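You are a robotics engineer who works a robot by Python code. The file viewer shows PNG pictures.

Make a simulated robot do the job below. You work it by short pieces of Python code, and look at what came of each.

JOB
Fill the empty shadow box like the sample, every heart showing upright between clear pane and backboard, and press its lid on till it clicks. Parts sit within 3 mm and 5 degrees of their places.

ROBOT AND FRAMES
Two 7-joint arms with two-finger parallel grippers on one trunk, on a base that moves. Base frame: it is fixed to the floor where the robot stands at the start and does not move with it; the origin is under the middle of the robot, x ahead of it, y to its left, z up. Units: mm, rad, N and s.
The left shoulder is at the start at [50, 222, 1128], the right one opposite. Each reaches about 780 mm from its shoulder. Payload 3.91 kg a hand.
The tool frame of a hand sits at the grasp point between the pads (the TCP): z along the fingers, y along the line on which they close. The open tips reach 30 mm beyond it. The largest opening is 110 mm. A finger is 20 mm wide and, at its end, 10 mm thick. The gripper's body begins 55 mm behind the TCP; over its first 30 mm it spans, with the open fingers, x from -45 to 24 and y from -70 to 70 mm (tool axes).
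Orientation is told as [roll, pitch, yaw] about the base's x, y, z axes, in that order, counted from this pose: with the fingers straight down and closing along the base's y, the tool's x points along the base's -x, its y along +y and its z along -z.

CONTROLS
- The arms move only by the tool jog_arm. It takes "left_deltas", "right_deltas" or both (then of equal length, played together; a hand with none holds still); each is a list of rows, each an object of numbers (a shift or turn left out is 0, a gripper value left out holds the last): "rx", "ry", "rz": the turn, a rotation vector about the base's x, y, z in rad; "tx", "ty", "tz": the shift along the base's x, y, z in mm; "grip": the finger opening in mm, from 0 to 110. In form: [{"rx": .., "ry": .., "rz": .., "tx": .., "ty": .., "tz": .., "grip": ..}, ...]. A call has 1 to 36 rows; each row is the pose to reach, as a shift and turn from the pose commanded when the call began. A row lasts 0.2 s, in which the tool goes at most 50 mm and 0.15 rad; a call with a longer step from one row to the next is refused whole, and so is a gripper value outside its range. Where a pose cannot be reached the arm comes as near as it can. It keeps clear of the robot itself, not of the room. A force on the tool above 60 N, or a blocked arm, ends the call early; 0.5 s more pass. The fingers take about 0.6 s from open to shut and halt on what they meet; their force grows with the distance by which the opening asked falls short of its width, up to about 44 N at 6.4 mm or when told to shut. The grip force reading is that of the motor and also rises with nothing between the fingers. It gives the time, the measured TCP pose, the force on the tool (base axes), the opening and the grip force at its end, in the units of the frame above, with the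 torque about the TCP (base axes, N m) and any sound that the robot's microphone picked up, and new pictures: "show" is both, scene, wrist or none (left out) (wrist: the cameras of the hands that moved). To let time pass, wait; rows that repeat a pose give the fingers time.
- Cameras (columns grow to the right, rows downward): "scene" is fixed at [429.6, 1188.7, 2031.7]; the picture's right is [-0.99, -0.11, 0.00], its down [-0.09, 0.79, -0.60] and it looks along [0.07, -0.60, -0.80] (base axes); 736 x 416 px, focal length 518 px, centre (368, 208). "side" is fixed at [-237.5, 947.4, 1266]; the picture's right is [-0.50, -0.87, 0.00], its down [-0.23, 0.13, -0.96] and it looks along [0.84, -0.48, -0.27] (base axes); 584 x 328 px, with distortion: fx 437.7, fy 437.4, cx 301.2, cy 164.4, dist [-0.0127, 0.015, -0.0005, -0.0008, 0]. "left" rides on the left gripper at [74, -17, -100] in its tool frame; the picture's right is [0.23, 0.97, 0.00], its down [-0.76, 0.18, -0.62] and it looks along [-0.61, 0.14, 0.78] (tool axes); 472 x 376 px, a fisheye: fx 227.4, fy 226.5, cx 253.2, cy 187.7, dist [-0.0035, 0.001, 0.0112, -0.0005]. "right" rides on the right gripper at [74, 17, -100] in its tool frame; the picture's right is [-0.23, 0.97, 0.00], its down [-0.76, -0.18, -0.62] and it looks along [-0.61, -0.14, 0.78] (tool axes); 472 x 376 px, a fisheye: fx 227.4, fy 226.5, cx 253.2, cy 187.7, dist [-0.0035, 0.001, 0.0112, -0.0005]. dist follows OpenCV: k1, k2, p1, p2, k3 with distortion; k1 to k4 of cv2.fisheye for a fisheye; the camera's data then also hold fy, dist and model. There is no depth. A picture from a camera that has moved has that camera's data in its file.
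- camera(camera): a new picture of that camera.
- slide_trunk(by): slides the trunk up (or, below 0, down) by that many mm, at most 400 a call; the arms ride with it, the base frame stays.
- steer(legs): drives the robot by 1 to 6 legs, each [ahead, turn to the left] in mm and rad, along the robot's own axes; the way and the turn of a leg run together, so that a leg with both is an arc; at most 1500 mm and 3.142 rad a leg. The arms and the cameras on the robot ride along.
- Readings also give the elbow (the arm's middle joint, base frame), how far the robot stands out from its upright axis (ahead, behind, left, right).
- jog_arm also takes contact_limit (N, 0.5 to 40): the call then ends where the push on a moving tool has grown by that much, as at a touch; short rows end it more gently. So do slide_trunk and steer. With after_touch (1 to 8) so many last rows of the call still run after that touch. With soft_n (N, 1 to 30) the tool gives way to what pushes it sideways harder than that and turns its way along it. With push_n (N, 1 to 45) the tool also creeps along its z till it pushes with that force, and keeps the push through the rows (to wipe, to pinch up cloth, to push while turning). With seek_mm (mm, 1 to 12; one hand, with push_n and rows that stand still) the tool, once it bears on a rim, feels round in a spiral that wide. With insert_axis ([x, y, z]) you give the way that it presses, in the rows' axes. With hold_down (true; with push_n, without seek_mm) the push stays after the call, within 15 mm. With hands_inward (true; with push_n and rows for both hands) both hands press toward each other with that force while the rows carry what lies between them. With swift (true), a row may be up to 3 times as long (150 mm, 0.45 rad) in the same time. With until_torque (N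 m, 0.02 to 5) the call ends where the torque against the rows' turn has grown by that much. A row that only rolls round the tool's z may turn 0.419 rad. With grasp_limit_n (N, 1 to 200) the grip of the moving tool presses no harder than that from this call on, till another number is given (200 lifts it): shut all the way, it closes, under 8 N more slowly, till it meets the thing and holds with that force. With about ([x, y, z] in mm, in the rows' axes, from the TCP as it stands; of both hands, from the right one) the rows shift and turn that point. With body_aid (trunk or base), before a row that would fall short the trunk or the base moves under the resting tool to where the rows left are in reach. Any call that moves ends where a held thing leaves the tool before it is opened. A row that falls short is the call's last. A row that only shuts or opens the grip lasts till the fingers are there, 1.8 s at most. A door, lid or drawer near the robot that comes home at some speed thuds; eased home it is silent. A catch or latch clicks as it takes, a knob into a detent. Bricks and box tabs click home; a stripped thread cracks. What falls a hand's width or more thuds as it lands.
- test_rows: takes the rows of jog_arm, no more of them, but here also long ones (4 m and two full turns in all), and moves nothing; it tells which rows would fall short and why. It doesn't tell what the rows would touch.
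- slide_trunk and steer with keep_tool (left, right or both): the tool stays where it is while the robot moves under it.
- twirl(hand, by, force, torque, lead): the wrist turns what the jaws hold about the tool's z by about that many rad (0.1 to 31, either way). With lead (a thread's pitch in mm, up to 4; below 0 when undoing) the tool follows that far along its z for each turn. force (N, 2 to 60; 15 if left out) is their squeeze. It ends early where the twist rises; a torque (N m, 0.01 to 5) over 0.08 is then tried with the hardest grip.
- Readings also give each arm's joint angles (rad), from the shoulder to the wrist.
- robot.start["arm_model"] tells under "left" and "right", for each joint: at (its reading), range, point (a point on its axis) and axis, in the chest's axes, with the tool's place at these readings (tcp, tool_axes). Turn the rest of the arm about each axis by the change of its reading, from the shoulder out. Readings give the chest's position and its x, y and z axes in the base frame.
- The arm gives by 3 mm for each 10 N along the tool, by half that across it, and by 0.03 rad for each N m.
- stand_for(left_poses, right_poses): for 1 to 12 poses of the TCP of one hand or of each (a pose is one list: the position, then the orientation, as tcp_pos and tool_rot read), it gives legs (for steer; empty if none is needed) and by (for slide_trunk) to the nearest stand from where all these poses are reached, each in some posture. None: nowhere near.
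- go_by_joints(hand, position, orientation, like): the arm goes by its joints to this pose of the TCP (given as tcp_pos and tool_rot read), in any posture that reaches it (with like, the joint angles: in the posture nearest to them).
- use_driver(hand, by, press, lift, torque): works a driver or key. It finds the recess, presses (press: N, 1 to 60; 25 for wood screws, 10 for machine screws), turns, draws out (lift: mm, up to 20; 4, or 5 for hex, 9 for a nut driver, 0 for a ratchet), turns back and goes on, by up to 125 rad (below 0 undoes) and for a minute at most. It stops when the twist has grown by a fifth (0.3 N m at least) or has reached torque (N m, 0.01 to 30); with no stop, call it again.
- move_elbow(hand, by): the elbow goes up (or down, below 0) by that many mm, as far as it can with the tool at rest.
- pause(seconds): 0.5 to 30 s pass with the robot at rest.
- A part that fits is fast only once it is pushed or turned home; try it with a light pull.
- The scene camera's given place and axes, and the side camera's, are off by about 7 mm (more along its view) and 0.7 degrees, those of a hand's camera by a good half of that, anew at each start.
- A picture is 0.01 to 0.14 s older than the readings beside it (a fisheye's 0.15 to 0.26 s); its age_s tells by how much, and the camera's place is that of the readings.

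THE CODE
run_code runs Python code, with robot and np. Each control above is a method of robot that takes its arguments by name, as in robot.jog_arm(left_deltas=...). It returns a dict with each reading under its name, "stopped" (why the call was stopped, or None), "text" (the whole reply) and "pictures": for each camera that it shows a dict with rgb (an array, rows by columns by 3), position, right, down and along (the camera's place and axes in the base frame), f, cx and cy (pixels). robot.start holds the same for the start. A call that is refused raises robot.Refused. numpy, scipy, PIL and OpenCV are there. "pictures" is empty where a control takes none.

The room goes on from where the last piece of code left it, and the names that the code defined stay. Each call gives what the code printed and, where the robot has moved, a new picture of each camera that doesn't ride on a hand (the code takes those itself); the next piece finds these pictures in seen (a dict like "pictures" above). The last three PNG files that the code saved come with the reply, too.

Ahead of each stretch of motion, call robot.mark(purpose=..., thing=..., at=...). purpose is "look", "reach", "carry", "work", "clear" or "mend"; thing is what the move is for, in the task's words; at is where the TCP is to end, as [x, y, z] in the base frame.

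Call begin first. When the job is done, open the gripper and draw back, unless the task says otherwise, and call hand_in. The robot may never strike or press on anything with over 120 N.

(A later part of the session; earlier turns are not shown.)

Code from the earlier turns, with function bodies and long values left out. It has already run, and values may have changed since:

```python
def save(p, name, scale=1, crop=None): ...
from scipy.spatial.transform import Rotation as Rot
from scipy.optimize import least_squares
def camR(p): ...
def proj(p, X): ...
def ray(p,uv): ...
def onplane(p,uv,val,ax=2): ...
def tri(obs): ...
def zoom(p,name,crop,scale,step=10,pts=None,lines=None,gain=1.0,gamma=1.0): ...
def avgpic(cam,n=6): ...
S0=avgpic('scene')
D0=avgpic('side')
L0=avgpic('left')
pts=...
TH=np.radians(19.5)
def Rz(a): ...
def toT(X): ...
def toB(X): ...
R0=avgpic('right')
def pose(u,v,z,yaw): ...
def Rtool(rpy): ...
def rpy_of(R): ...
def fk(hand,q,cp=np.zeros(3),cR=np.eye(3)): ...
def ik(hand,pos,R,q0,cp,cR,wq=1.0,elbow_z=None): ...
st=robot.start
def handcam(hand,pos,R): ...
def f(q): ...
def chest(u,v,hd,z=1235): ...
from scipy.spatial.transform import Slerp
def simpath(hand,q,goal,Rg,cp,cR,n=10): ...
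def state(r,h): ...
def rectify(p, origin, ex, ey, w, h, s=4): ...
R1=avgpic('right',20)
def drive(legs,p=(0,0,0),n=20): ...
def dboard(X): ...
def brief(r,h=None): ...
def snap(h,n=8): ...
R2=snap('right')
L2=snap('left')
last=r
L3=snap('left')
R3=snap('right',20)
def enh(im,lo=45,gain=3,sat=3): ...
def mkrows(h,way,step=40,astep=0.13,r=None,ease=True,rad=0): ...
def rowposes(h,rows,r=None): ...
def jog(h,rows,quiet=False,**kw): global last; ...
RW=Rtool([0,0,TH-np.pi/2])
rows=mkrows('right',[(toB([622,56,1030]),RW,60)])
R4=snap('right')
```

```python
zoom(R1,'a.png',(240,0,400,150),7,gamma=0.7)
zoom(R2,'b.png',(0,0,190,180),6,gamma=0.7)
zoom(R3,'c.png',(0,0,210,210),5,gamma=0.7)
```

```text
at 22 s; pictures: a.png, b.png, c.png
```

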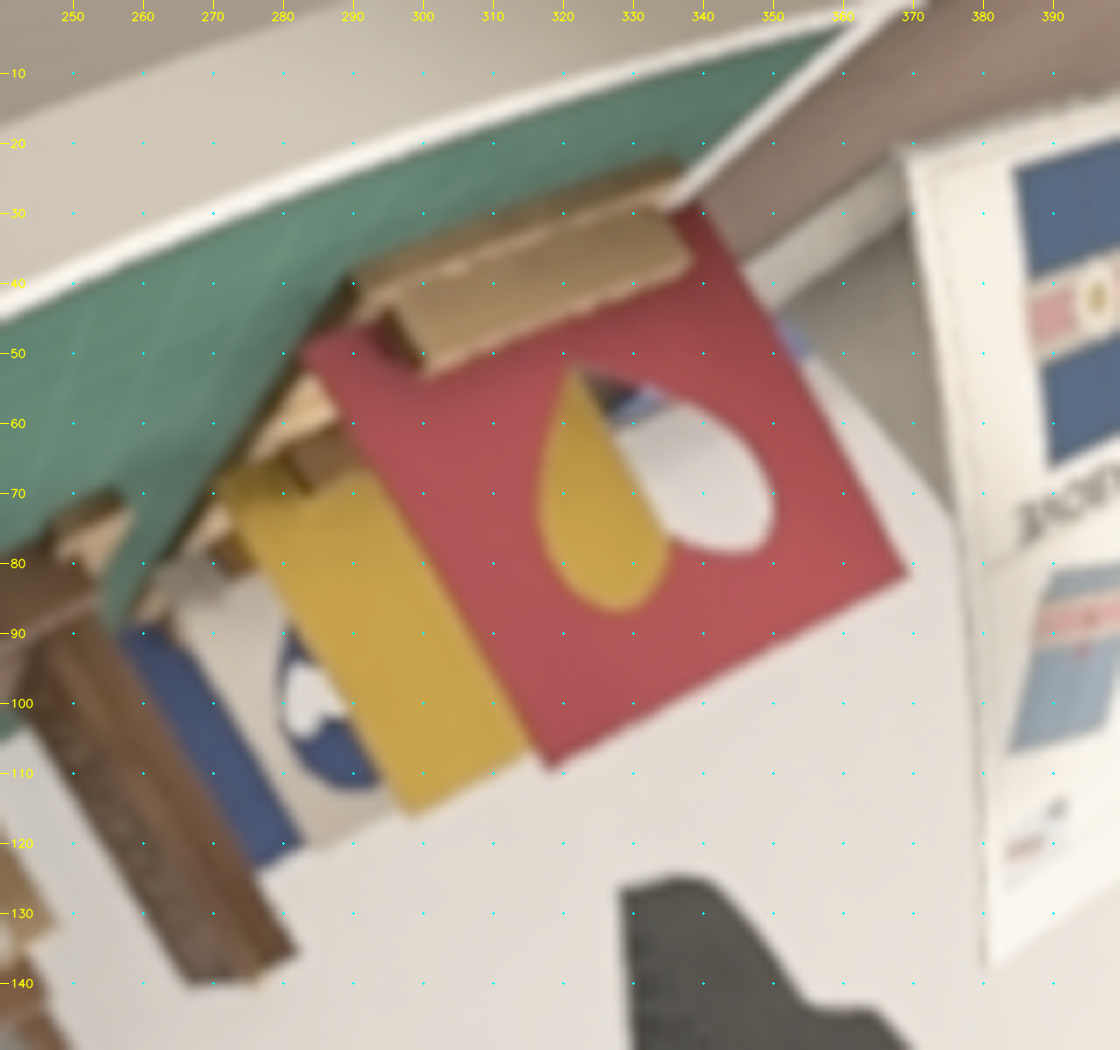

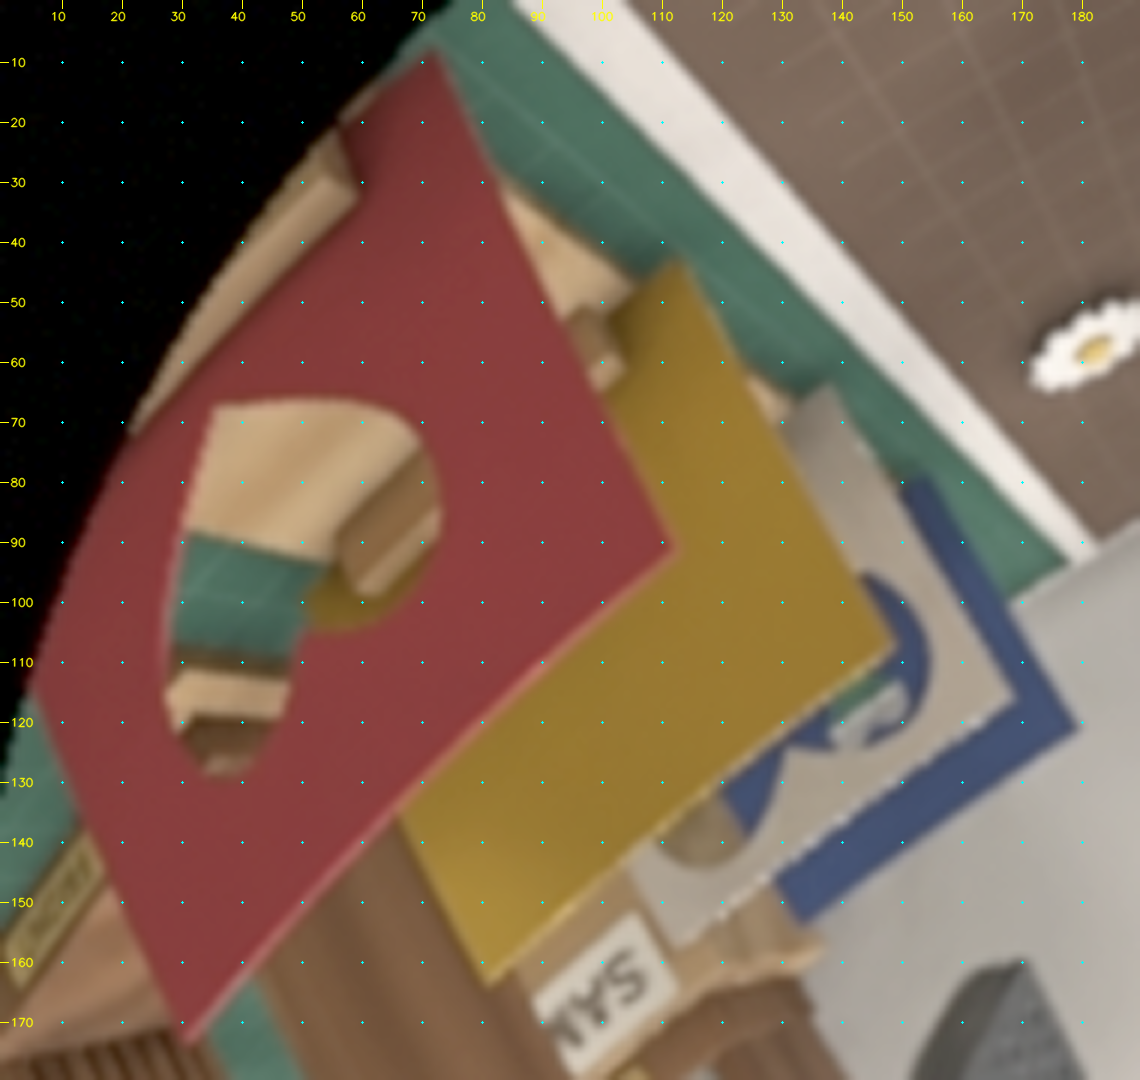

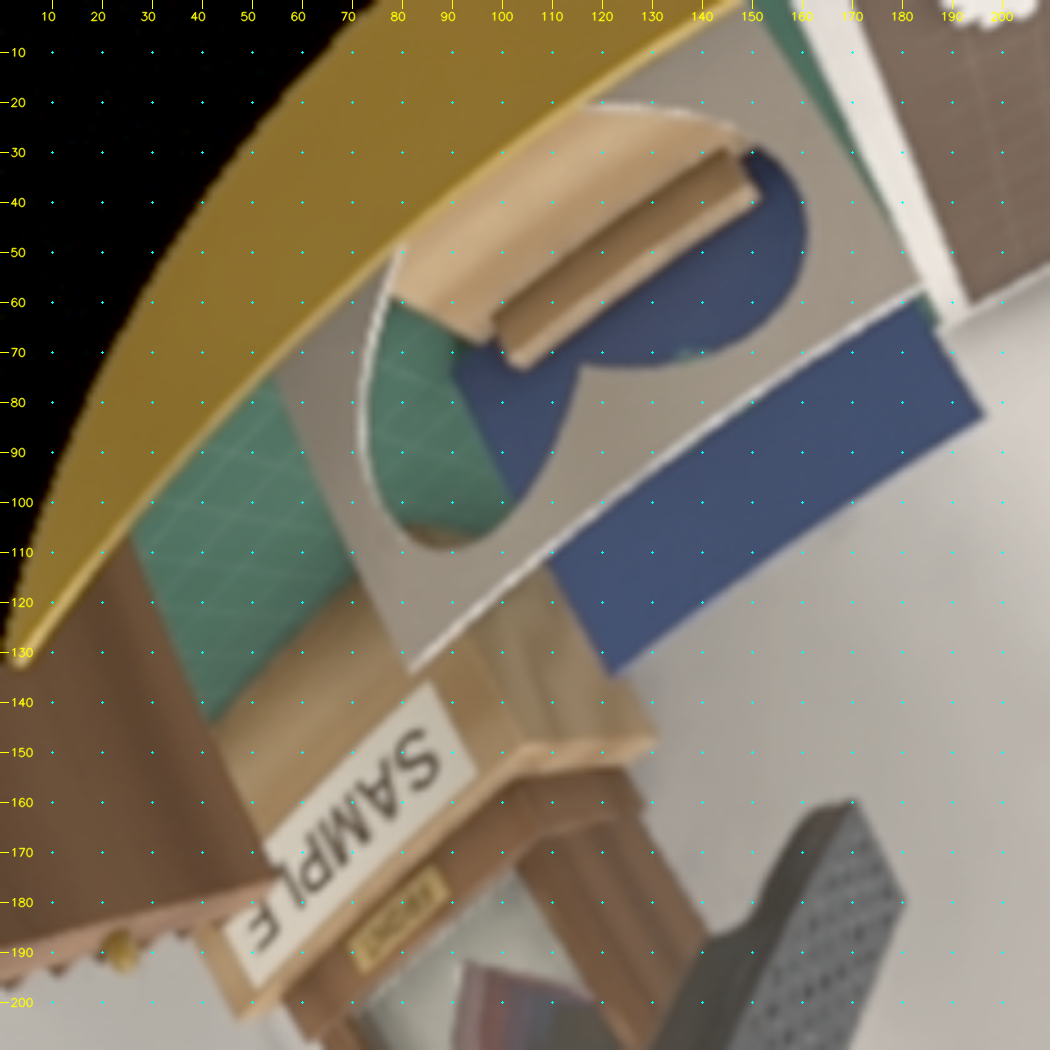

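```python
for p,h in ((R0,'right'),(R1,'right'),(L0,'left')): p['hand']=h
R0['state']=st; L0['state']=st; S0['hand']='scene'; D0['hand']='side'
PIC=dict(S0=S0,D0=D0,L0=L0,L2=L2,L3=L3,R1=R1,R2=R2,R3=R3,R4=R4)
OBS={k:{} for k in PIC}
for k,o in pts.items():
    for p,uv in o:
        nm=[n for n in PIC if PIC[n] is p][0]; OBS[nm][k]=uv
OBS['R4']=dict(redTL=(169.7,86.3),redBL=(190.3,71.5),redBR=(213,135.5),yelTR=(271.8,156),yelBL=(248,54),whTL=(333.4,48),whTR=(342,143.5),whBL=(308.5,43.5),whBR=(319.5,114.5),bluTL=(404.5,44.5),bluTR=(401.8,133),bluBL=(363.8,38.3),bluBR=(368.3,105.5),matcorner=(152.7,78),boxLFtop=(277.5,190))
OBS['R1']=dict(redTL=(369.5,81.5),redTR=(318,110),redBR=(282.3,50),redBL=(339.3,28),yelTR=(298.3,116.7),yelBR=(270.3,68),whTR=(285,121),bluTR=(276,124.3),matcorner=(362,2.5),boardTR=(380.5,138),boxLFtop=(282.2,135.8),redTip=(321.5,51.5))
OBS['R2']=dict(redBL=(72,7.5),redTL=(112.5,90.7),redTR=(31,173.7),yelBL=(112.7,42.3),yelTL=(149.3,107.7),yelTR=(81,164.3),whBL=(138,63.3),whTL=(169,116.3),whTR=(112.7,158),bluBL=(154,78.5),bluTL=(179.5,121),bluTR=(133.5,153.7),daisy=(182,58),redTip=(35.3,67.5),boxLFtop=(61.5,196.7),whNotch=(130.7,124.3),boxRFtop=(25,236),clrTL=(20.3,245.5),purTL=(9.7,239.7))
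OBS['R3']=dict(yelTR=(3.5,133),whTR=(82,134.3),whTL=(184,57.5),bluTL=(197,82.5),bluTR=(122,135.3),bluBR=(89.7,73.5),whNotch=(115.7,72.3))
OBS['L2']=dict(pinkTR=(42,158.7),purTR=(53,179.7),clrTR=(67,197.7),bluTR=(151,210.8),bluTL=(183.3,207.6),bluBL=(189.7,185),redTR=(126.7,129.5))
OBS['R2'].pop('clrTL'); OBS['R2']['clrTR']=(20.3,245.5); OBS['R2'].pop('purTL'); OBS['R2']['purTR']=(9.7,239.7)
# finger corner observations: (picture, sx, y, uv)
FOBS=[('R3',1,-54.95,(170.7,159.3)),('R3',-1,-54.95,(181,179.5)),('R1',1,54.95,(328,126.3)),('R4',1,-30.6,(201.5,152)),('R4',1,30.6,(292.5,132))]
CAL={h:np.zeros(6) for h in ('left','right','scene','side')}
def corr(p,c=None,d=None):
    c=CAL[p['hand']] if c is None else c
    R=camR(p); q=dict(p)
    q['position']=p['position']+R.T@c[:3]
    R2_=Rot.from_rotvec(c[3:]/1000).as_matrix()@R
    if d is not None:
        q['position']=q['position']+d[:3]; R2_=R2_@Rot.from_rotvec(d[3:]/1000).as_matrix()
    q['right'],q['down'],q['along']=R2_
    return q
def toolpt(p,x):
    s=p['state']; h=p['hand']; return np.array(s[h+'_tcp_pos'])+np.array(x,float)@Rtool(s[h+'_tool_rot']).T
def BA(verbose=True):
    names=sorted({k for o in OBS.values() for k in o if sum(k in oo for oo in OBS.values())>=2})
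    X0=np.array([tri([(corr(PIC[n]),OBS[n][k]) for n in OBS if k in OBS[n]])[0] for k in names])
    cams=list(CAL); hp=[n for n in OBS if PIC[n]['hand'] in('left','right') and OBS[n]]
    def un(z):
        c={h:z[6*i:6*i+6] for i,h in enumerate(cams)}; o=24
        d={n:z[o+6*i:o+6*i+6] for i,n in enumerate(hp)}; o+=6*len(hp)
        return c,d,z[o:o+2],z[o+2:].reshape(-1,3)
    def f(z,show=False):
        c,d,ft,X=un(z); r=[]
        for n,o in OBS.items():
            ks=[k for k in o if k in names]
            if not ks: continue
            p=corr(PIC[n],c[PIC[n]['hand']],d.get(n))
            e=proj(p,X[[names.index(k) for k in ks]])-np.array([o[k] for k in ks]); r+=list(e.ravel()/0.4)
            if show: print(n,'rms',np.sqrt((e**2).mean()).round(2),[(k,x.round(1)) for k,x in zip(ks,e) if abs(x).max()>1],d.get(n))
        for n,sx,y,uv in FOBS:
            p=PIC[n]; e=proj(corr(p,c[p['hand']]),toolpt(p,[sx*(10+ft[0]),y,30+ft[1]]))[0]-uv; r+=list(e/0.5)
            if show: print('finger',n,sx,y,e)
        for h in cams: r+=list(c[h]/(np.array([3,3,3,5,5,5]) if h in('left','right') else np.array([6,6,9,9,9,9])))
        for n in hp: r+=list(d[n]/np.array([.5,.5,.5,2,2,2]))
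        r+=list(ft/0.7)
        return np.array(r)
    z=np.concatenate([*[CAL[h] for h in cams],np.zeros(6*len(hp)+2),X0.ravel()])
    s=least_squares(f,z,loss='soft_l1',f_scale=2,x_scale='jac',max_nfev=30); c,d,ft,X=un(s.x)
    CAL.update({h:c[h].copy() for h in cams})
    if verbose:
        f(s.x,True); print(CAL,ft)
    return {k:x for k,x in zip(names,X)},d
XP,DP=BA()
for k,x in XP.items(): print(k,toT(x))
```

```text
S0 rms 0.33 [('redTL', array([-0.2,  1.1])), ('boxLFtop', array([ 0.3, -1.1]))] None
D0 rms 0.45 [('purTR', array([-2.4, -0.7])), ('boxLFtop', array([1.2, 0.4]))] None
L0 rms 0.29 [] [-0.06  0.14 -0.05 -1.43  0.2  -0.  ]
L2 rms 4.31 [('purTR', array([ 2.6, -0.2])), ('redTR', array([-15.2,   4.5]))] [ 0.12 -0.21  0.06  1.37 -0.21 -0.74]
R1 rms 0.27 [] [-0.31 -0.02  0.11 -1.58  1.17  0.39]
R2 rms 4.33 [('boxLFtop', array([ 3.9, -4.3])), ('purTR', array([-13.5,  22.2]))] [ 0.56 -0.11 -0.57  1.   -0.54  2.63]
R3 rms 0.31 [] [-8.37 -0.01  0.27  0.55 -1.52 -1.38]
R4 rms 0.42 [('boxLFtop', array([-0. ,  1.5]))] [ 1.03  0.2   0.11 -0.49  3.02 -2.62]
finger R3 1 -54.95 [ 0.01 -0.04]
finger R3 -1 -54.95 [-0.06  0.34]
finger R1 1 54.95 [-4.19  0.17]
finger R4 1 -30.6 [ 1.53 -1.04]
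finger R4 1 30.6 [-0.41  0.49]
{'left': array([-3.05,  1.51,  0.96,  0.21, -3.16,  3.67]), 'right': array([ 4.55,  1.84, -6.57,  3.78,  1.67,  2.13]), 'scene': array([-2.9 ,  3.67, -4.85, -3.22, 13.02,  4.13]), 'side': array([ 2.42, -3.01,  6.15, -2.54,  2.71, -0.89])} [-0.35 -2.11]
bluBL [796.   106.24 810.45]
bluBR [798.22  -1.83 810.02]
bluTL [800.33 106.78 907.86]
bluTR [801.3   -1.87 908.96]
boardBR [580.63 218.43 807.7 ]
boardTL [ 729.55  638.12 1065.41]
boardTR [ 732.03  219.32 1065.97]
boxLBtop [710.94 -47.53 922.05]
boxLFtop [630.31 -48.76 923.85]
boxRBtop [ 713.33 -173.61  924.2 ]
boxRFtop [ 633.57 -178.17  923.96]
clrTR [ 718.59 -329.55  907.33]
daisy [779.98 169.56 811.37]
lidcornerFL [808.97 570.71 809.67]
lidholeB [941.63 531.52 808.7 ]
lidknob [880.21 530.31 827.27]
matcorner [478.82 112.47 801.39]
pinkTL [ 551.56 -220.59  909.38]
pinkTR [ 554.18 -329.72  908.41]
purTR [ 636.06 -316.46  913.12]
redBL [542.09 103.03 810.3 ]
redBR [543.51  -7.   810.76]
redTL [545.47 103.44 908.88]
redTR [546.93  -6.1  909.97]
redTip [543.77  48.48 834.91]
smpBL [ 959.29  -71.47 1021.56]
smpFL [ 871.85  -69.54 1023.81]
smpFR [ 876.66 -212.88 1020.8 ]
smpknob [ 917.53 -140.96 1038.47]
tablecorner [ 484.11 -349.79  799.51]
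whBL [712.49 105.6  808.75]
whNotch [712.91  51.3  886.12]
whTL [715.19 105.33 909.74]
whTR [716.95  -3.92 909.8 ]
yelBL [627.27 104.46 809.5 ]
yelTL [630.33 104.6  909.7 ]
yelTR [632.1   -4.96 910.14]
at 22 s; pictures: none, as the robot has not moved
```

```python
for n in PIC:
    p=PIC[n]
    if p['hand'] in('left','right'):
        s=p['state'];h=p['hand'];Rt=Rtool(s[h+'_tool_rot'])
        print(n,Rt.T@(p['position']-s[h+'_tcp_pos']),Rot.from_matrix(camR(p)@Rt).as_rotvec()*1000,p['age_s'])
MOUNT={}
for h,ns in (('left',['L0','L2']),('right',['R1','R2','R4'])):
    ts=[];Rs=[]
    for n in ns:
        p=PIC[n]; s=p['state'];Rt=Rtool(s[h+'_tool_rot'])
        ts.append(Rt.T@(p['position']-s[h+'_tcp_pos'])); Rs.append(camR(p)@Rt)
    MOUNT[h]=(np.median(ts,0),Rot.from_matrix(Rs).mean().as_matrix())
print(MOUNT)
def picpose(p):
    t,Rm=MOUNT[p['hand']]; Rt=camR(p).T@Rm; return p['position']-Rt@t,Rt
def toolpt(p,x):
    t,Rt=picpose(p); return t+np.array(x,float)@Rt.T
OBS['R2'].pop('purTR'); OBS['R2'].pop('boxLFtop'); OBS['L2'].pop('redTR')
R3obs=OBS['R3']; OBS['R3']={}
XP,DP=BA()
for k,x in XP.items(): print(k,toT(x))
```

```text
L0 [  72.72  -18.33 -100.14] [  567.59   449.27 -1287.23] 0.179
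L2 [  72.62  -15.92 -101.17] [  567.16   451.27 -1287.83] 0.191
L3 [  74.8   -17.26 -100.99] [  568.87   449.88 -1288.04] 0.19
R1 [ 73.15  17.88 -99.68] [  480.5    601.3  -1722.01] 0.208
R2 [  72.05   17.48 -100.5 ] [  477.97   600.96 -1725.87] 0.197
R3 [  74.32   17.37 -100.81] [  478.2    603.69 -1724.19] 0.196
R4 [  73.71   15.16 -100.  ] [  478.89   602.03 -1722.83] 0.218
{'left': (array([  72.67,  -17.13, -100.65]), array([[ 0.23,  0.97, -0.  ],
       [-0.76,  0.18, -0.62],
       [-0.61,  0.14,  0.78]])), 'right': (array([  73.15,   17.48, -100.  ]), array([[-0.23,  0.97, -0.  ],
       [-0.76, -0.18, -0.62],
       [-0.61, -0.14,  0.78]]))}
S0 rms 0.28 [] None
D0 rms 0.22 [] None
L0 rms 0.22 [] [ 0.04  0.04  0.   -0.74  0.91 -0.06]
L2 rms 0.42 [] [-0.02 -0.09 -0.05  0.5  -0.45 -0.09]
R1 rms 0.33 [] [-0.42  0.38  0.27 -2.23  1.06 -1.53]
R2 rms 0.21 [] [-0.47 -0.53 -0.24  1.44 -1.24  3.04]
R4 rms 0.3 [] [ 1.13  0.16  0.01 -0.42  2.82 -4.66]
finger R3 1 -54.95 [ 0.18 -0.32]
finger R3 -1 -54.95 [0.1  0.17]
finger R1 1 54.95 [-0.49  0.23]
finger R4 1 -30.6 [ 0.27 -0.69]
finger R4 1 30.6 [-1.11  0.61]
{'left': array([-2.  , -0.77,  1.83,  3.25, -1.14,  0.32]), 'right': array([ 2.01,  1.13, -5.33,  5.58, -3.1 ,  0.89]), 'scene': array([-2.92,  3.62, -0.25, -3.54, 12.64,  1.26]), 'side': array([ 0.77, -4.74,  8.86, -1.28, -0.04, -3.31])} [-0.45 -1.74]
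bluBL [793.87 106.39 811.77]
bluTL [797.87 107.14 908.45]
bluTR [799.44  -0.89 909.28]
boardBR [580.52 218.13 808.38]
boardTL [ 729.65  636.45 1066.61]
boardTR [ 730.65  219.38 1066.6 ]
boxLBtop [709.52 -47.75 922.06]
boxLFtop [630.33 -46.71 923.72]
boxRBtop [ 711.58 -173.8   923.91]
boxRFtop [ 632.35 -176.11  924.11]
clrTR [ 716.58 -326.77  907.74]
daisy [779.18 168.65 812.24]
lidcornerFL [808.97 569.11 811.48]
lidholeB [940.97 529.66 810.57]
lidknob [879.78 528.62 829.03]
matcorner [478.82 111.74 801.45]
pinkTL [ 550.12 -220.36  908.89]
pinkTR [ 551.93 -328.94  907.17]
purTR [ 630.89 -326.71  909.16]
redBL [541.87 102.21 811.03]
redBR [543.41  -7.32 811.04]
redTL [544.79 102.76 908.94]
redTR [546.96  -6.47 909.86]
redTip [543.86  48.03 835.28]
smpBL [ 956.99  -72.43 1021.43]
smpFL [ 869.77  -70.19 1023.65]
smpFR [ 874.27 -213.56 1020.33]
smpknob [ 915.17 -141.76 1038.13]
tablecorner [ 482.7  -349.47  798.89]
whBL [710.81 105.34 810.15]
whTL [712.9  106.16 910.66]
whTR [715.45  -3.69 910.04]
yelBL [626.26 103.91 810.69]
yelTL [629.73 103.86 909.7 ]
yelTR [630.82  -5.19 910.47]
at 22 s; pictures: none, as the robot has not moved
```

```python
g=toB([627.8,49.4,955])
TH=np.radians(20.45); RW=Rtool([0,0,TH-np.pi/2])
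print(toT(g))
def refresh(h):
    # newest pose of the hand, from its camera's data
    global last
    p=robot.camera(camera=h)['pictures'][h]; p['hand']=h
    t,R=picpose(p); return t,R
MOUNT['right']=(np.array([73.8,17.2,-100.2]),MOUNT['right'][1]); MOUNT['left']=(np.array([73.8,-17.2,-100.2]),MOUNT['left'][1])
print(robot.camera(camera='right').keys())
r=jog('right',mkrows('right',[(g,RW,26)],step=30),show='wrist')
p=r['pictures']['right']; Rt=Rtool(r['right_tool_rot']); print(Rt.T@(p['position']-r['right_tcp_pos']),Rot.from_matrix(camR(p)@Rt).as_rotvec()*1000)
R5=snap('right'); print(toT(picpose(R5)[0]),rpy_of(picpose(R5)[1])*1000)
print(np.abs(R5['rgb'].astype(float)-p['rgb']).mean())
save(R5,'a.png',2.4)
```

```text
[628.53  38.98 955.  ]
dict_keys(['stopped', 'text', 'taken', 'pictures'])
time_s: 23.7
right_tcp_pos: [574.5, 256.4, 955.8]
right_tool_rot: [0.003, 0.004, -1.208]
right_ft_force: [-0.2, 0.4, -0.3]
right_wrist_torque: [0.02, 0.03, 0.01]
right_finger_gap: 26.1
right_gripper_force: 0.0
right_joint angles: [1.166, 0.508, -1.403, 1.902, 1.225, -1.644, 2.534]
right_elbow: [483.3, -19.8, 1132.0]
right joints allow a turn about the tool's z of: [0.524, -5.585]
trunk travel left (down, up): [-475.0, 7.0]
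robot x, y, heading: [195.5, 339.3, -0.025]
chest position: [196.6, 337.0, 1234.2]
stops so far: 1
right T tcp [627.88  39.52 955.8 ] elbow [ 445.92 -187.41 1132.  ]
[  72.4    16.62 -101.66] [  477.85   604.42 -1724.64]
[626.94  38.07 957.35] [    0.89     3.24 -1210.08]
2.9586207026084868
at 24 s; pictures: scene, side, a.png
```

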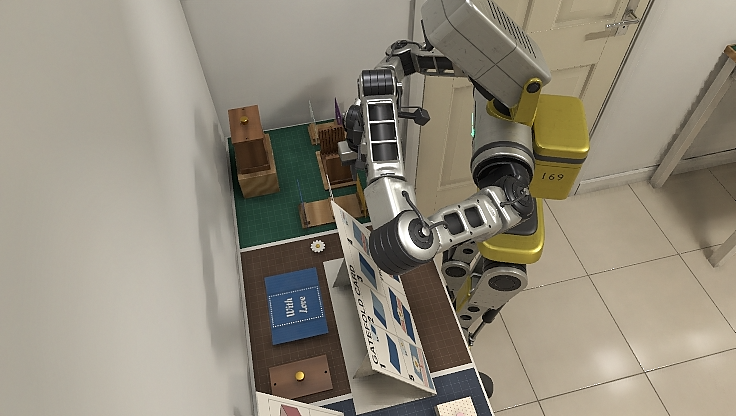

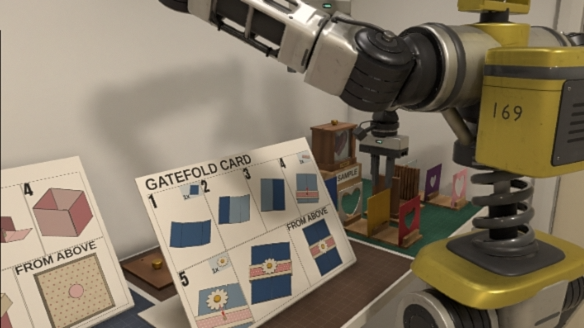

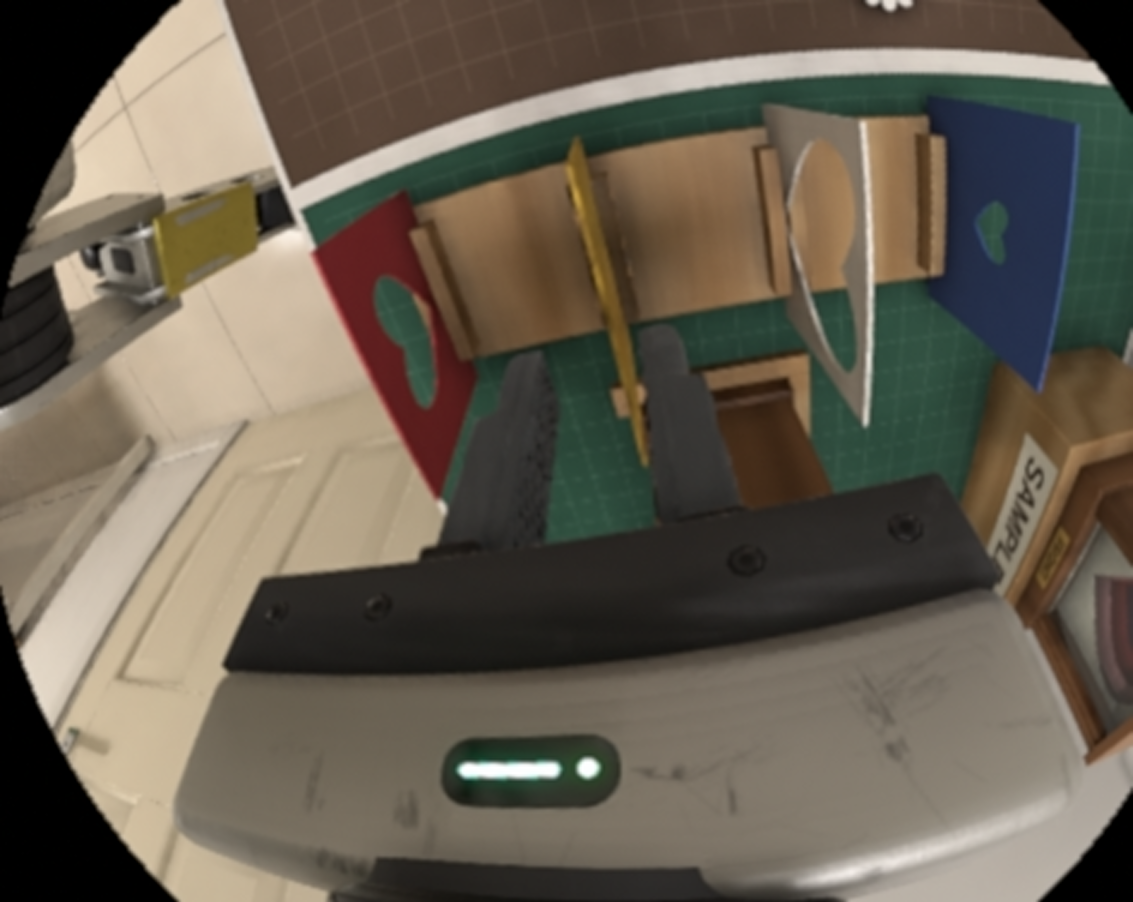

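```python
def fuse(p):
    if p.get('fused'): return p
    h=p['hand']; t1,R1_=picpose(p); s=p['state']
    t=(t1+np.array(s[h+'_tcp_pos']))/2; R=Rot.from_matrix([R1_,Rtool(s[h+'_tool_rot'])]).mean().as_matrix()
    p['position']=t+R@MOUNT[h][0]; p['right'],p['down'],p['along']=MOUNT[h][1]@R.T; p['fused']=True; return p
for p in (L0,L2,R1,R2,R4,R5): fuse(p)
def snap(h,n=8):
    p=avgpic(h,n); p['state']=last; p['hand']=h; return fuse(p)
c=corr(R5); P_=np.array(list(XP.values())+[toolpt(R5,[sx*9.55,y,28.3]) for sx in(1,-1) for y in(13.05,-13.05)])
zoom(c,'a.png',(115,45,295,220),6,gamma=0.6,pts=P_)
zoom(c,'b.png',(290,25,472,200),6,gamma=0.6,pts=P_)
zoom(c,'c.png',(195,120,305,205),10,gamma=0.6,step=5)
```

```text
at 24 s; pictures: a.png, b.png, c.png
```

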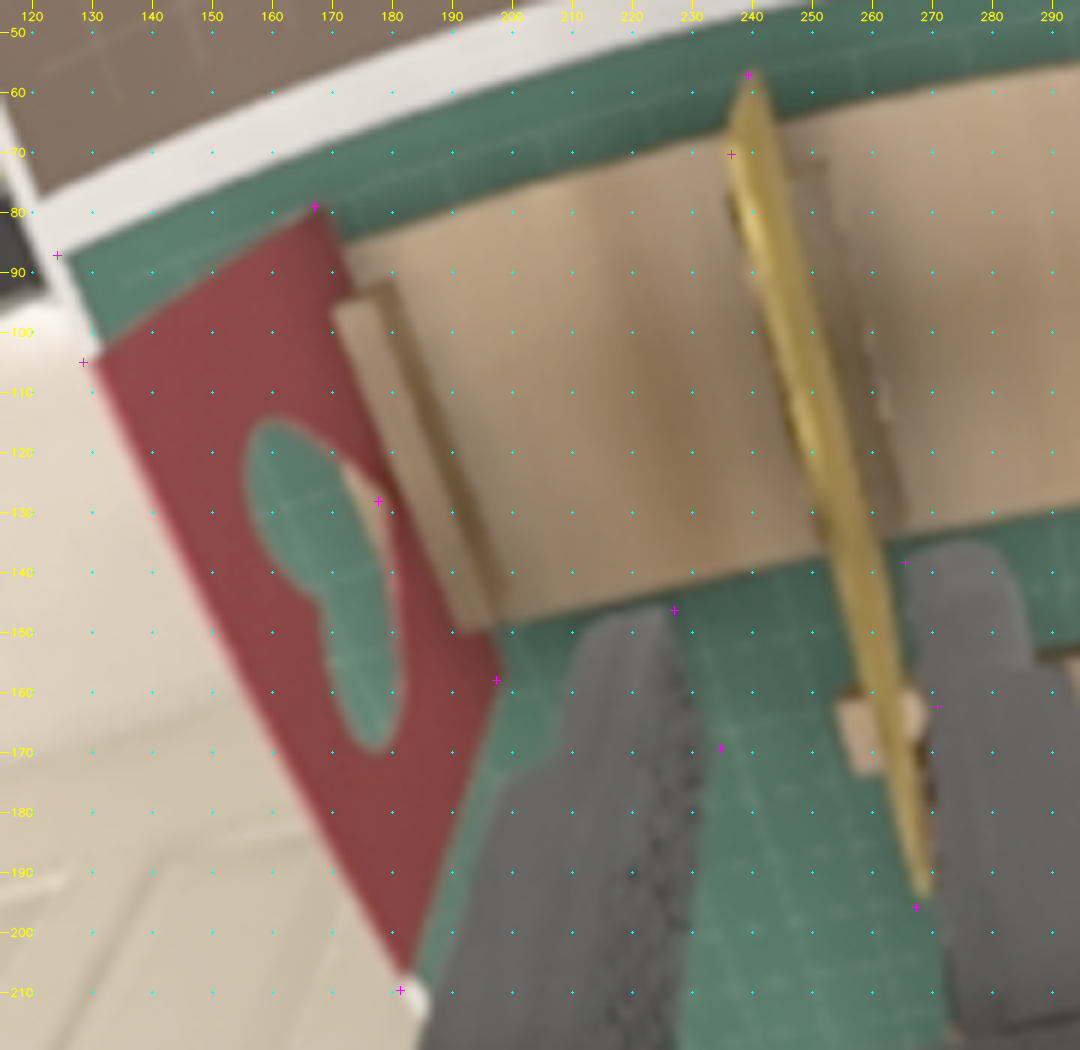

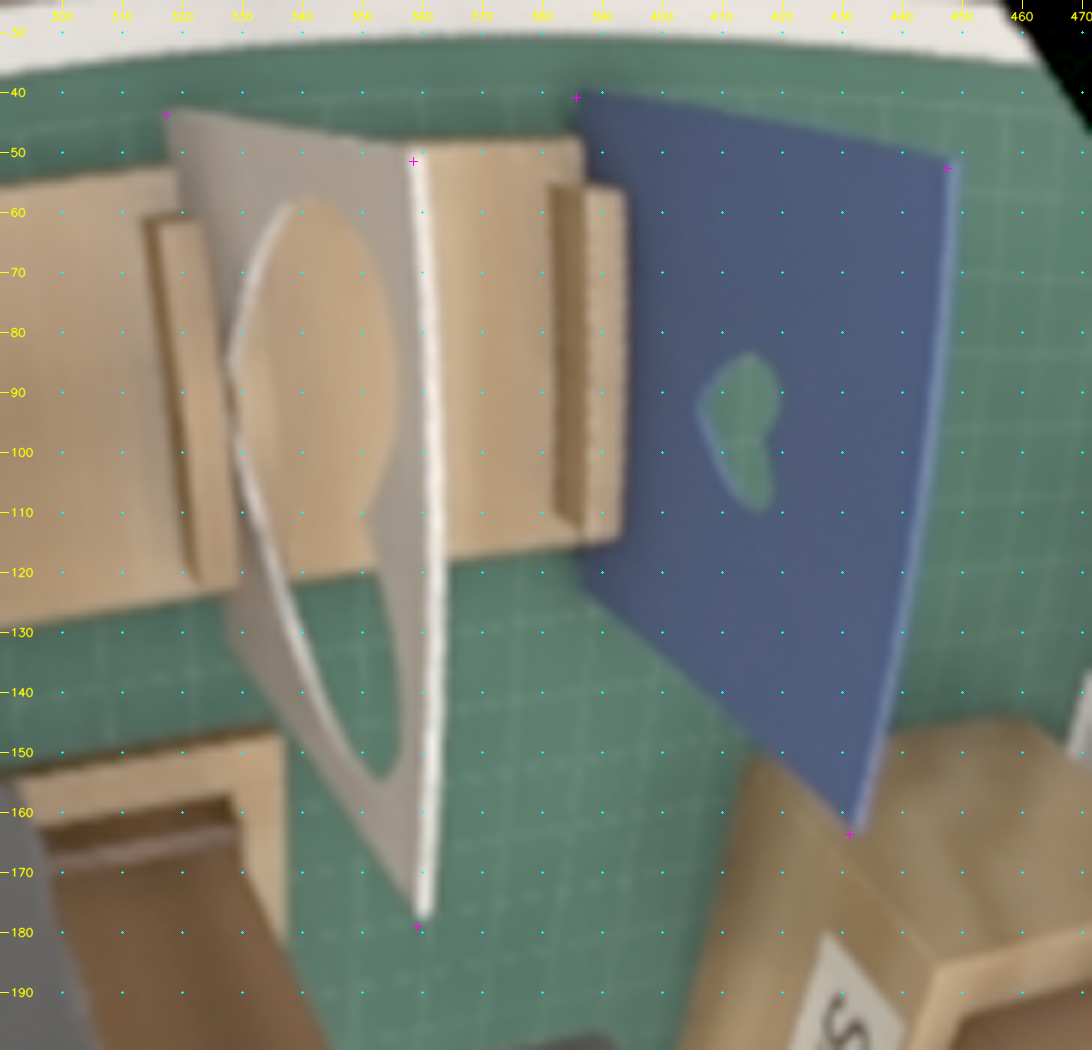

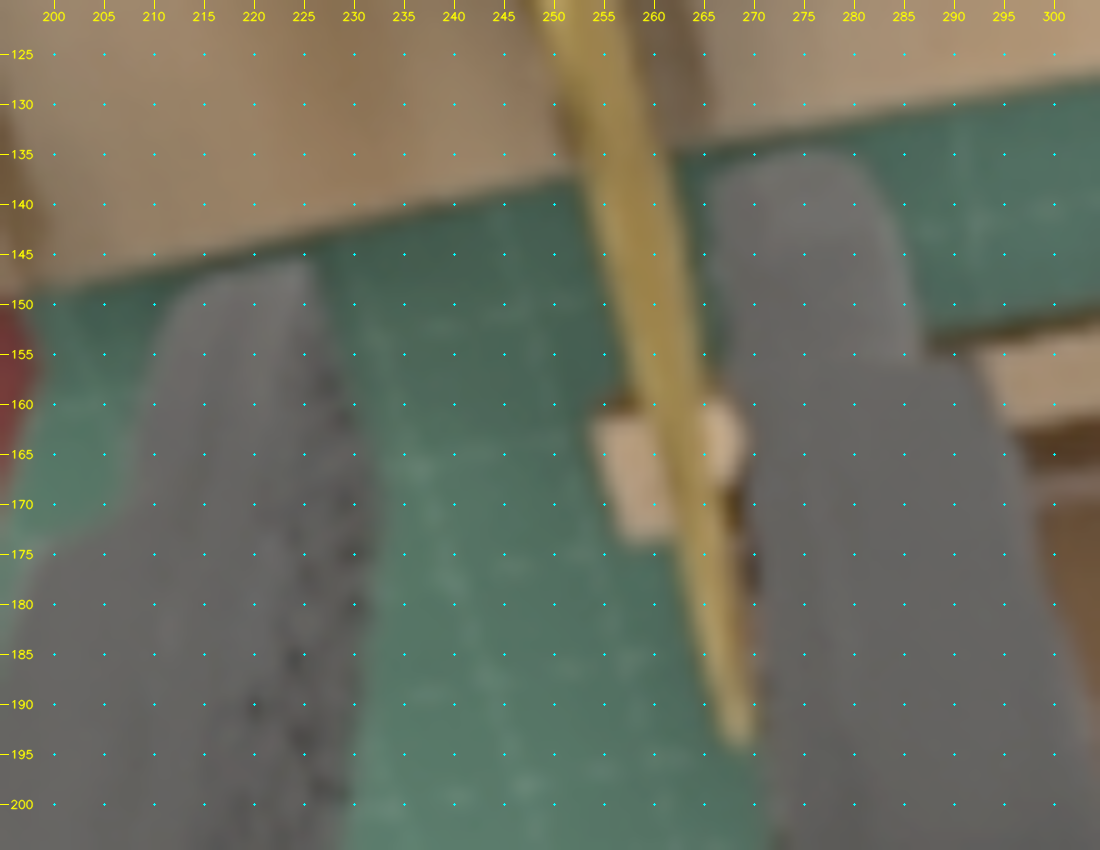

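```python
PIC['R5']=R5
OBS['R5']=dict(redTL=(129.7,104),redBL=(167.3,78),redBR=(198,156.5),redTR=(182,208.5),yelBL=(239.8,55.8),yelTR=(268.3,194.7),whBL=(318,42.6),whTL=(358.8,49.7),whTR=(360.3,178),whBR=(328.2,131.5),bluBL=(386,39.5),bluTL=(448.7,51.3),bluTR=(432.3,163),bluBR=(386.9,122.5),matcorner=(125,86.8),crFL=(253.5,161.5),crFLin=(256.8,174.3),crBL=(336.7,147.2))
OBS['R4'].update(crFL=(259.2,139),crFLin=(261.7,150.2),crBL=(327.2,126.5))
FOBS+= [('R5',1,-13.05,(226,145.5)),('R5',1,13.05,(265,137.7))]
CONS=[]  # extra constraints: functions of the point dict
def BA(verbose=True):
    names=sorted({k for o in OBS.values() for k in o if sum(k in oo for oo in OBS.values())>=2})
    X0=np.array([XP[k] if k in XP else tri([(corr(PIC[n]),OBS[n][k]) for n in OBS if k in OBS[n]])[0] for k in names])
    cams=list(CAL); hp=[n for n in OBS if PIC[n]['hand'] in('left','right') and OBS[n]]
    def un(z):
        c={h:z[6*i:6*i+6] for i,h in enumerate(cams)}; o=24
        d={n:z[o+6*i:o+6*i+6] for i,n in enumerate(hp)}; o+=6*len(hp)
        return c,d,z[o:o+3],z[o+3:].reshape(-1,3)
    def f(z,show=False):
        c,d,ft,X=un(z); r=[]
        for n,o in OBS.items():
            ks=[k for k in o if k in names]
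            if not ks: continue
            p=corr(PIC[n],c[PIC[n]['hand']],d.get(n))
            e=proj(p,X[[names.index(k) for k in ks]])-np.array([o[k] for k in ks]); r+=list(e.ravel()/0.4)
            if show: print(n,'rms',np.sqrt((e**2).mean()).round(2),[(k,x.round(1)) for k,x in zip(ks,e) if abs(x).max()>1],d.get(n))
        for n,sx,y,uv in FOBS:
            p=PIC[n]; e=proj(corr(p,c[p['hand']]),toolpt(p,[sx*(10+ft[0]),y+np.sign(y)*ft[2],30+ft[1]]))[0]-uv; r+=list(e/0.5)
            if show: print('finger',n,sx,y,e)
        for h in cams: r+=list(c[h]/(np.array([2.5,2.5,4,5,5,5]) if h in('left','right') else np.array([6,6,9,9,9,9])))
        for n in hp: r+=list(d[n]/np.array([.6,.6,.6,1.7,1.7,1.7]))
        r+=list(ft/np.array([.7,1,.4]))
        D=dict(zip(names,X))
        for cn in CONS: r+=list(cn(D))
        return np.array(r)
    z=np.concatenate([*[CAL[h] for h in cams],*[DP.get(n,np.zeros(6)) for n in hp],np.zeros(3),X0.ravel()])
    s=least_squares(f,z,loss='soft_l1',f_scale=2,x_scale='jac',max_nfev=20); c,d,ft,X=un(s.x)
    CAL.update({h:c[h].copy() for h in cams})
    global FT; FT=ft
    if verbose:
        f(s.x,True); print(CAL,ft)
    return {k:x for k,x in zip(names,X)},d
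def same_z(D):
    out=[]
    for suf in (('TL','TR'),('BL','BR')):
        z=np.array([D[k][2] for k in D if k[-2:] in suf and k[:-2] in('red','yel','wh','blu','pink','pur','clr')]); out+=list((z-z.mean())/0.15)
    return out
CONS.append(same_z)
XP,DP=BA()
for k,x in XP.items(): print(k,toT(x))
def truepose(n):
    p=PIC[n]; q=corr(p,np.zeros(6),DP[n]); return picpose(q)
t,R=truepose('R5'); print('tool',toT(t),rpy_of(R)*1000,(TH-np.pi/2)*1000)
for k in ('yelTL','yelTR','yelBL'): print(k,R.T@(XP[k]-t))
```

```text
S0 rms 0.28 [] None
D0 rms 0.22 [] None
L0 rms 0.26 [] [ 0.05 -0.12 -0.07 -0.21  0.35  0.35]
L2 rms 0.44 [] [-0.02  0.02  0.03  0.09  0.05 -0.5 ]
R1 rms 0.35 [] [-0.56  0.51  0.24 -1.57  0.6  -1.1 ]
R2 rms 0.37 [] [-0.22 -0.51 -0.18  0.83 -0.87  1.3 ]
R4 rms 0.24 [] [ 0.87  0.34  0.   -0.75  1.44 -5.48]
R5 rms 0.17 [] [-0.1  -0.29 -0.01  1.02 -0.93  1.11]
finger R3 1 -54.95 [ 0.17 -0.33]
finger R3 -1 -54.95 [0.07 0.12]
finger R1 1 54.95 [-0.25  0.2 ]
finger R4 1 -30.6 [-0.   -0.63]
finger R4 1 30.6 [-0.63  0.53]
finger R5 1 -13.05 [-0.29  0.3 ]
finger R5 1 13.05 [ 0.47 -0.21]
{'left': array([-1.87, -0.32,  1.89,  3.78, -0.94,  0.87]), 'right': array([ 2.68,  1.32, -5.48,  5.6 , -1.34,  1.41]), 'scene': array([-6.22,  5.37, -2.28, -4.31, 10.85,  1.07]), 'side': array([-0.6 , -3.23,  7.94, -2.08, -0.45, -1.41])} [-0.4  -1.27  0.48]
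bluBL [796.84  93.58 810.25]
bluBR [797.86 -14.42 810.23]
bluTL [800.    94.38 909.08]
bluTR [800.52 -14.35 909.08]
boardBR [584.65 208.47 807.38]
boardTL [ 741.91  624.83 1064.85]
boardTR [ 735.56  207.18 1065.8 ]
boxLBtop [709.4  -59.54 921.7 ]
boxLFtop [630.3  -57.4  923.18]
boxRBtop [ 709.25 -185.5   923.87]
boxRFtop [ 629.85 -186.85  923.92]
clrTR [ 710.83 -337.12  909.06]
crBL [723.69 -39.52 812.24]
crFL [613.17 -38.92 812.32]
crFLin [612.55 -61.31 810.06]
daisy [782.85 156.07 811.57]
lidcornerFL [819.81 555.76 809.22]
lidholeB [951.41 514.01 808.28]
lidknob [890.1  514.03 826.84]
matcorner [480.8  103.77 800.92]
pinkTL [ 546.78 -229.23  909.1 ]
pinkTR [ 546.5  -335.58  909.09]
purTR [ 625.91 -337.34  909.1 ]
redBL [543.7   93.55 810.25]
redBR [543.76 -16.02 810.22]
redTL [547.06  93.88 908.9 ]
redTR [547.25 -15.67 909.16]
redTip [544.93  39.1  834.58]
smpBL [ 956.9   -88.34 1021.03]
smpFL [ 869.63  -84.64 1023.3 ]
smpFR [ 871.56 -227.93 1020.32]
smpknob [ 913.81 -156.9  1037.94]
tablecorner [ 476.88 -357.43  799.34]
whBL [713.06  94.06 810.21]
whBR [713.71 -16.58 810.22]
whTL [715.78  94.65 909.14]
whTR [716.53 -16.01 909.13]
yelBL [628.44  94.05 810.22]
yelTL [632.14  93.65 909.11]
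yelTR [631.5  -16.12 909.22]
tool [627.01  38.51 956.63] [    0.72     3.   -1210.15] -1213.8764947620562
yelTL [54.98  5.3  47.69]
yelTR [-54.8    4.25  47.24]
yelBL [ 55.1    1.53 146.58]
at 24 s; pictures: none, as the robot has not moved
```

```python
EST={'right':truepose('R5')}
def fake(h):
    r=dict(last); r[h+'_tcp_pos']=EST[h][0]; r[h+'_tool_rot']=rpy_of(EST[h][1]); return r
def path(h,way,**kw): return mkrows(h,way,r=fake(h),**kw)
def go(h,rows,gain=0.35,quiet=False,**kw):
    global last
    tp_,Rp=rowposes(h,rows,fake(h))[-1]
    r=robot.jog_arm(**{h+'_deltas':rows},**kw); last=r
    tm=np.array(r[h+'_tcp_pos']); Rm=Rtool(r[h+'_tool_rot'])
    if r['stopped'] or np.linalg.norm(tm-tp_)>4: EST[h]=(tm,Rm)
    else: EST[h]=(tp_+gain*(tm-tp_),Rot.from_rotvec(gain*Rot.from_matrix(Rm@Rp.T).as_rotvec()).as_matrix()@Rp)
    print('t',r['time_s'],'T',toT(tm),'err',toT(tm-tp_),'rot err',toT(Rot.from_matrix(Rm@Rp.T).as_rotvec()*1000),'F',toT(r[h+'_ft_force']),'M',toT(r[h+'_wrist_torque']),'gap',r[h+'_finger_gap'],'gf',r[h+'_gripper_force'])
    print('  q',r[h+'_joint angles'],'elbow',toT(r[h+'_elbow']),'chest',r['chest position'])
    for ln in r['text'].split('\n'):
        if not ln.startswith(('time_s','left_','right_','chest','stands','trunk travel','robot x','stops so far','right joints allow','left joints allow')): print('  !!',ln)
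    return r
def withgrip(rows,g,n=1):
    return rows+[dict(rows[-1],grip=g) for i in range(n)]
ZG=909.1+29.3-12
robot.mark(purpose='reach',thing='yellow backboard',at=[float(x) for x in toB([629.2,38.8,ZG])])
rows=withgrip(path('right',[(toB([629.2,38.8,ZG]),RW,None)],step=18),0)
r=go('right',rows)
R6=snap('right'); save(R6,'a.png',2.4)
```

```text
t 25.1 T [630.54  38.63 924.8 ] err [ 1.34 -0.17 -1.6 ] rot err [-2.96 -0.99 -2.14] F [ 0.16  0.15 -0.2 ] M [-0.03  0.01  0.02] gap 0.0 gf 43.8
  q [1.134, 0.499, -1.457, 1.854, 1.176, -1.581, 2.522] elbow [ 445.52 -187.05 1121.6 ] chest [197.7, 336.8, 1232.0]
at 25 s; pictures: scene, side, a.png
```

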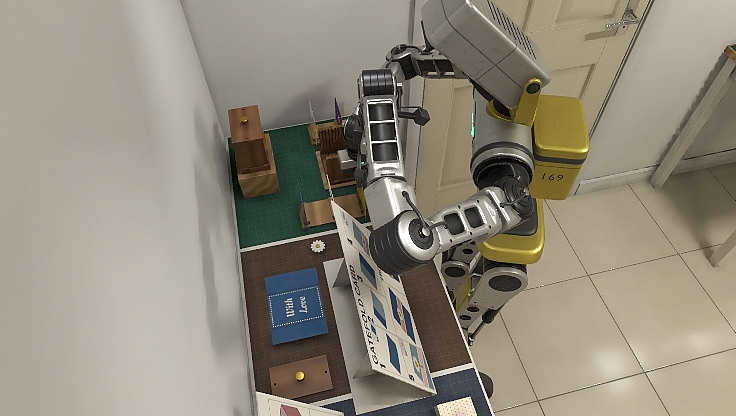

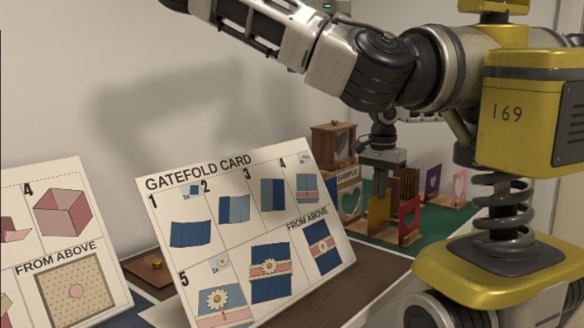

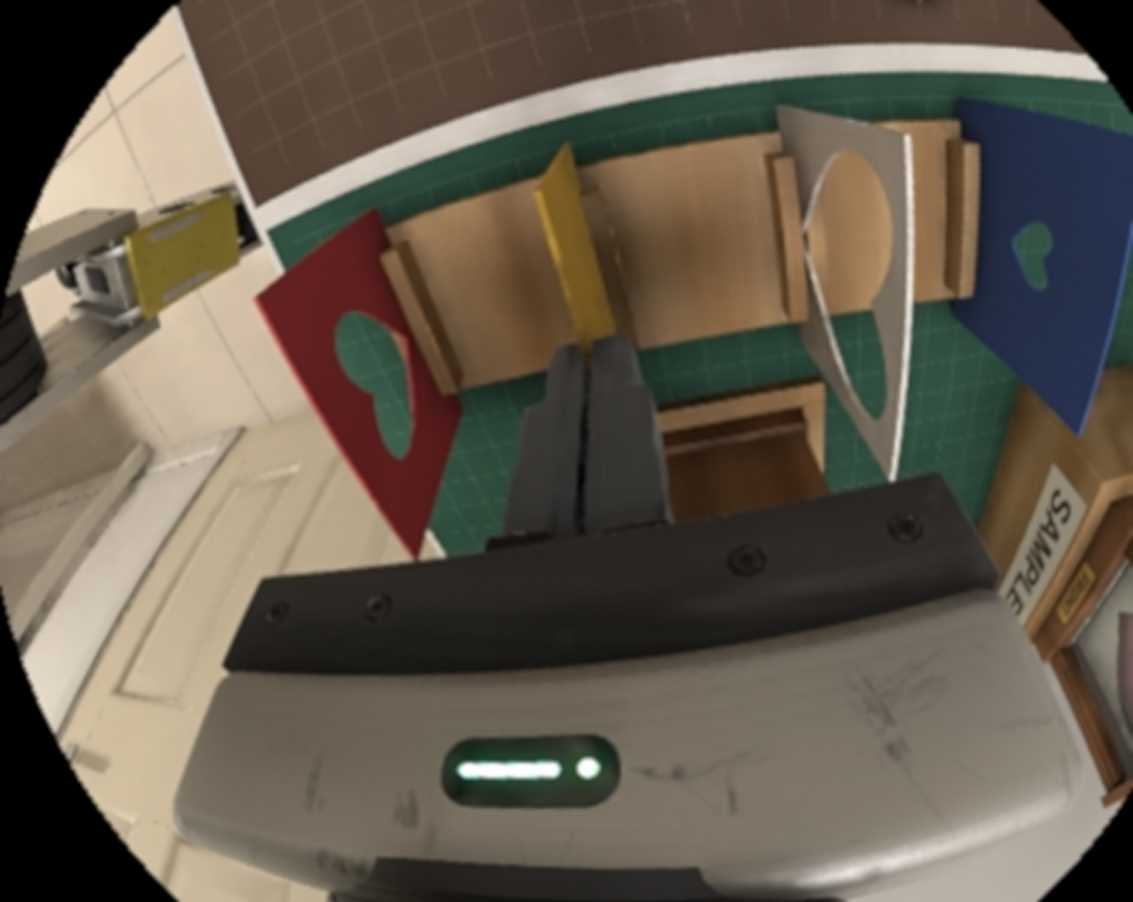

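```python
robot.mark(purpose='carry',thing='yellow backboard',at=[float(x) for x in toB([701,-122,942])])
t=toT(EST['right'][0])
rows=path('right',[(toB([t[0],t[1],1066]),RW,None),(toB([701,-105,1066]),None,None),(toB([701,-122.3,1056]),None,None)],step=40,rad=40)
for p,R in rowposes('right',rows,fake('right')): print(toT(p))
print(robot.test_rows(right_deltas=rows)['text'])
r=go('right',rows)
R7=snap('right',12); save(R7,'a.png',2.4)
zoom(R7,'b.png',(150,50,290,190),8,gamma=0.6)
```

```text
[629.67  38.74 944.06]
[629.67  38.74 980.49]
[ 629.67   38.74 1016.92]
[ 632.24   33.56 1047.57]
[ 641.35   15.2  1063.51]
[ 656.44  -15.2  1066.  ]
[ 672.63  -47.84 1066.  ]
[ 688.08  -80.42 1065.15]
[ 700.91 -112.83 1061.37]
[ 701.  -122.3 1056. ]
every row is in reach
t 27.7 T [ 702.37 -122.2  1056.7 ] err [1.37 0.1  0.7 ] rot err [-2.01 -1.99 -0.09] F [-0.48  0.71 -0.5 ] M [ 0.04 -0.    0.02] gap 0.0 gf 43.2
  q [1.422, 0.646, -1.304, 1.48, 1.435, -1.733, 1.995] elbow [ 431.16 -220.43 1203.1 ] chest [197.3, 337.8, 1233.4]
at 28 s; pictures: scene, side, a.png, b.png
```

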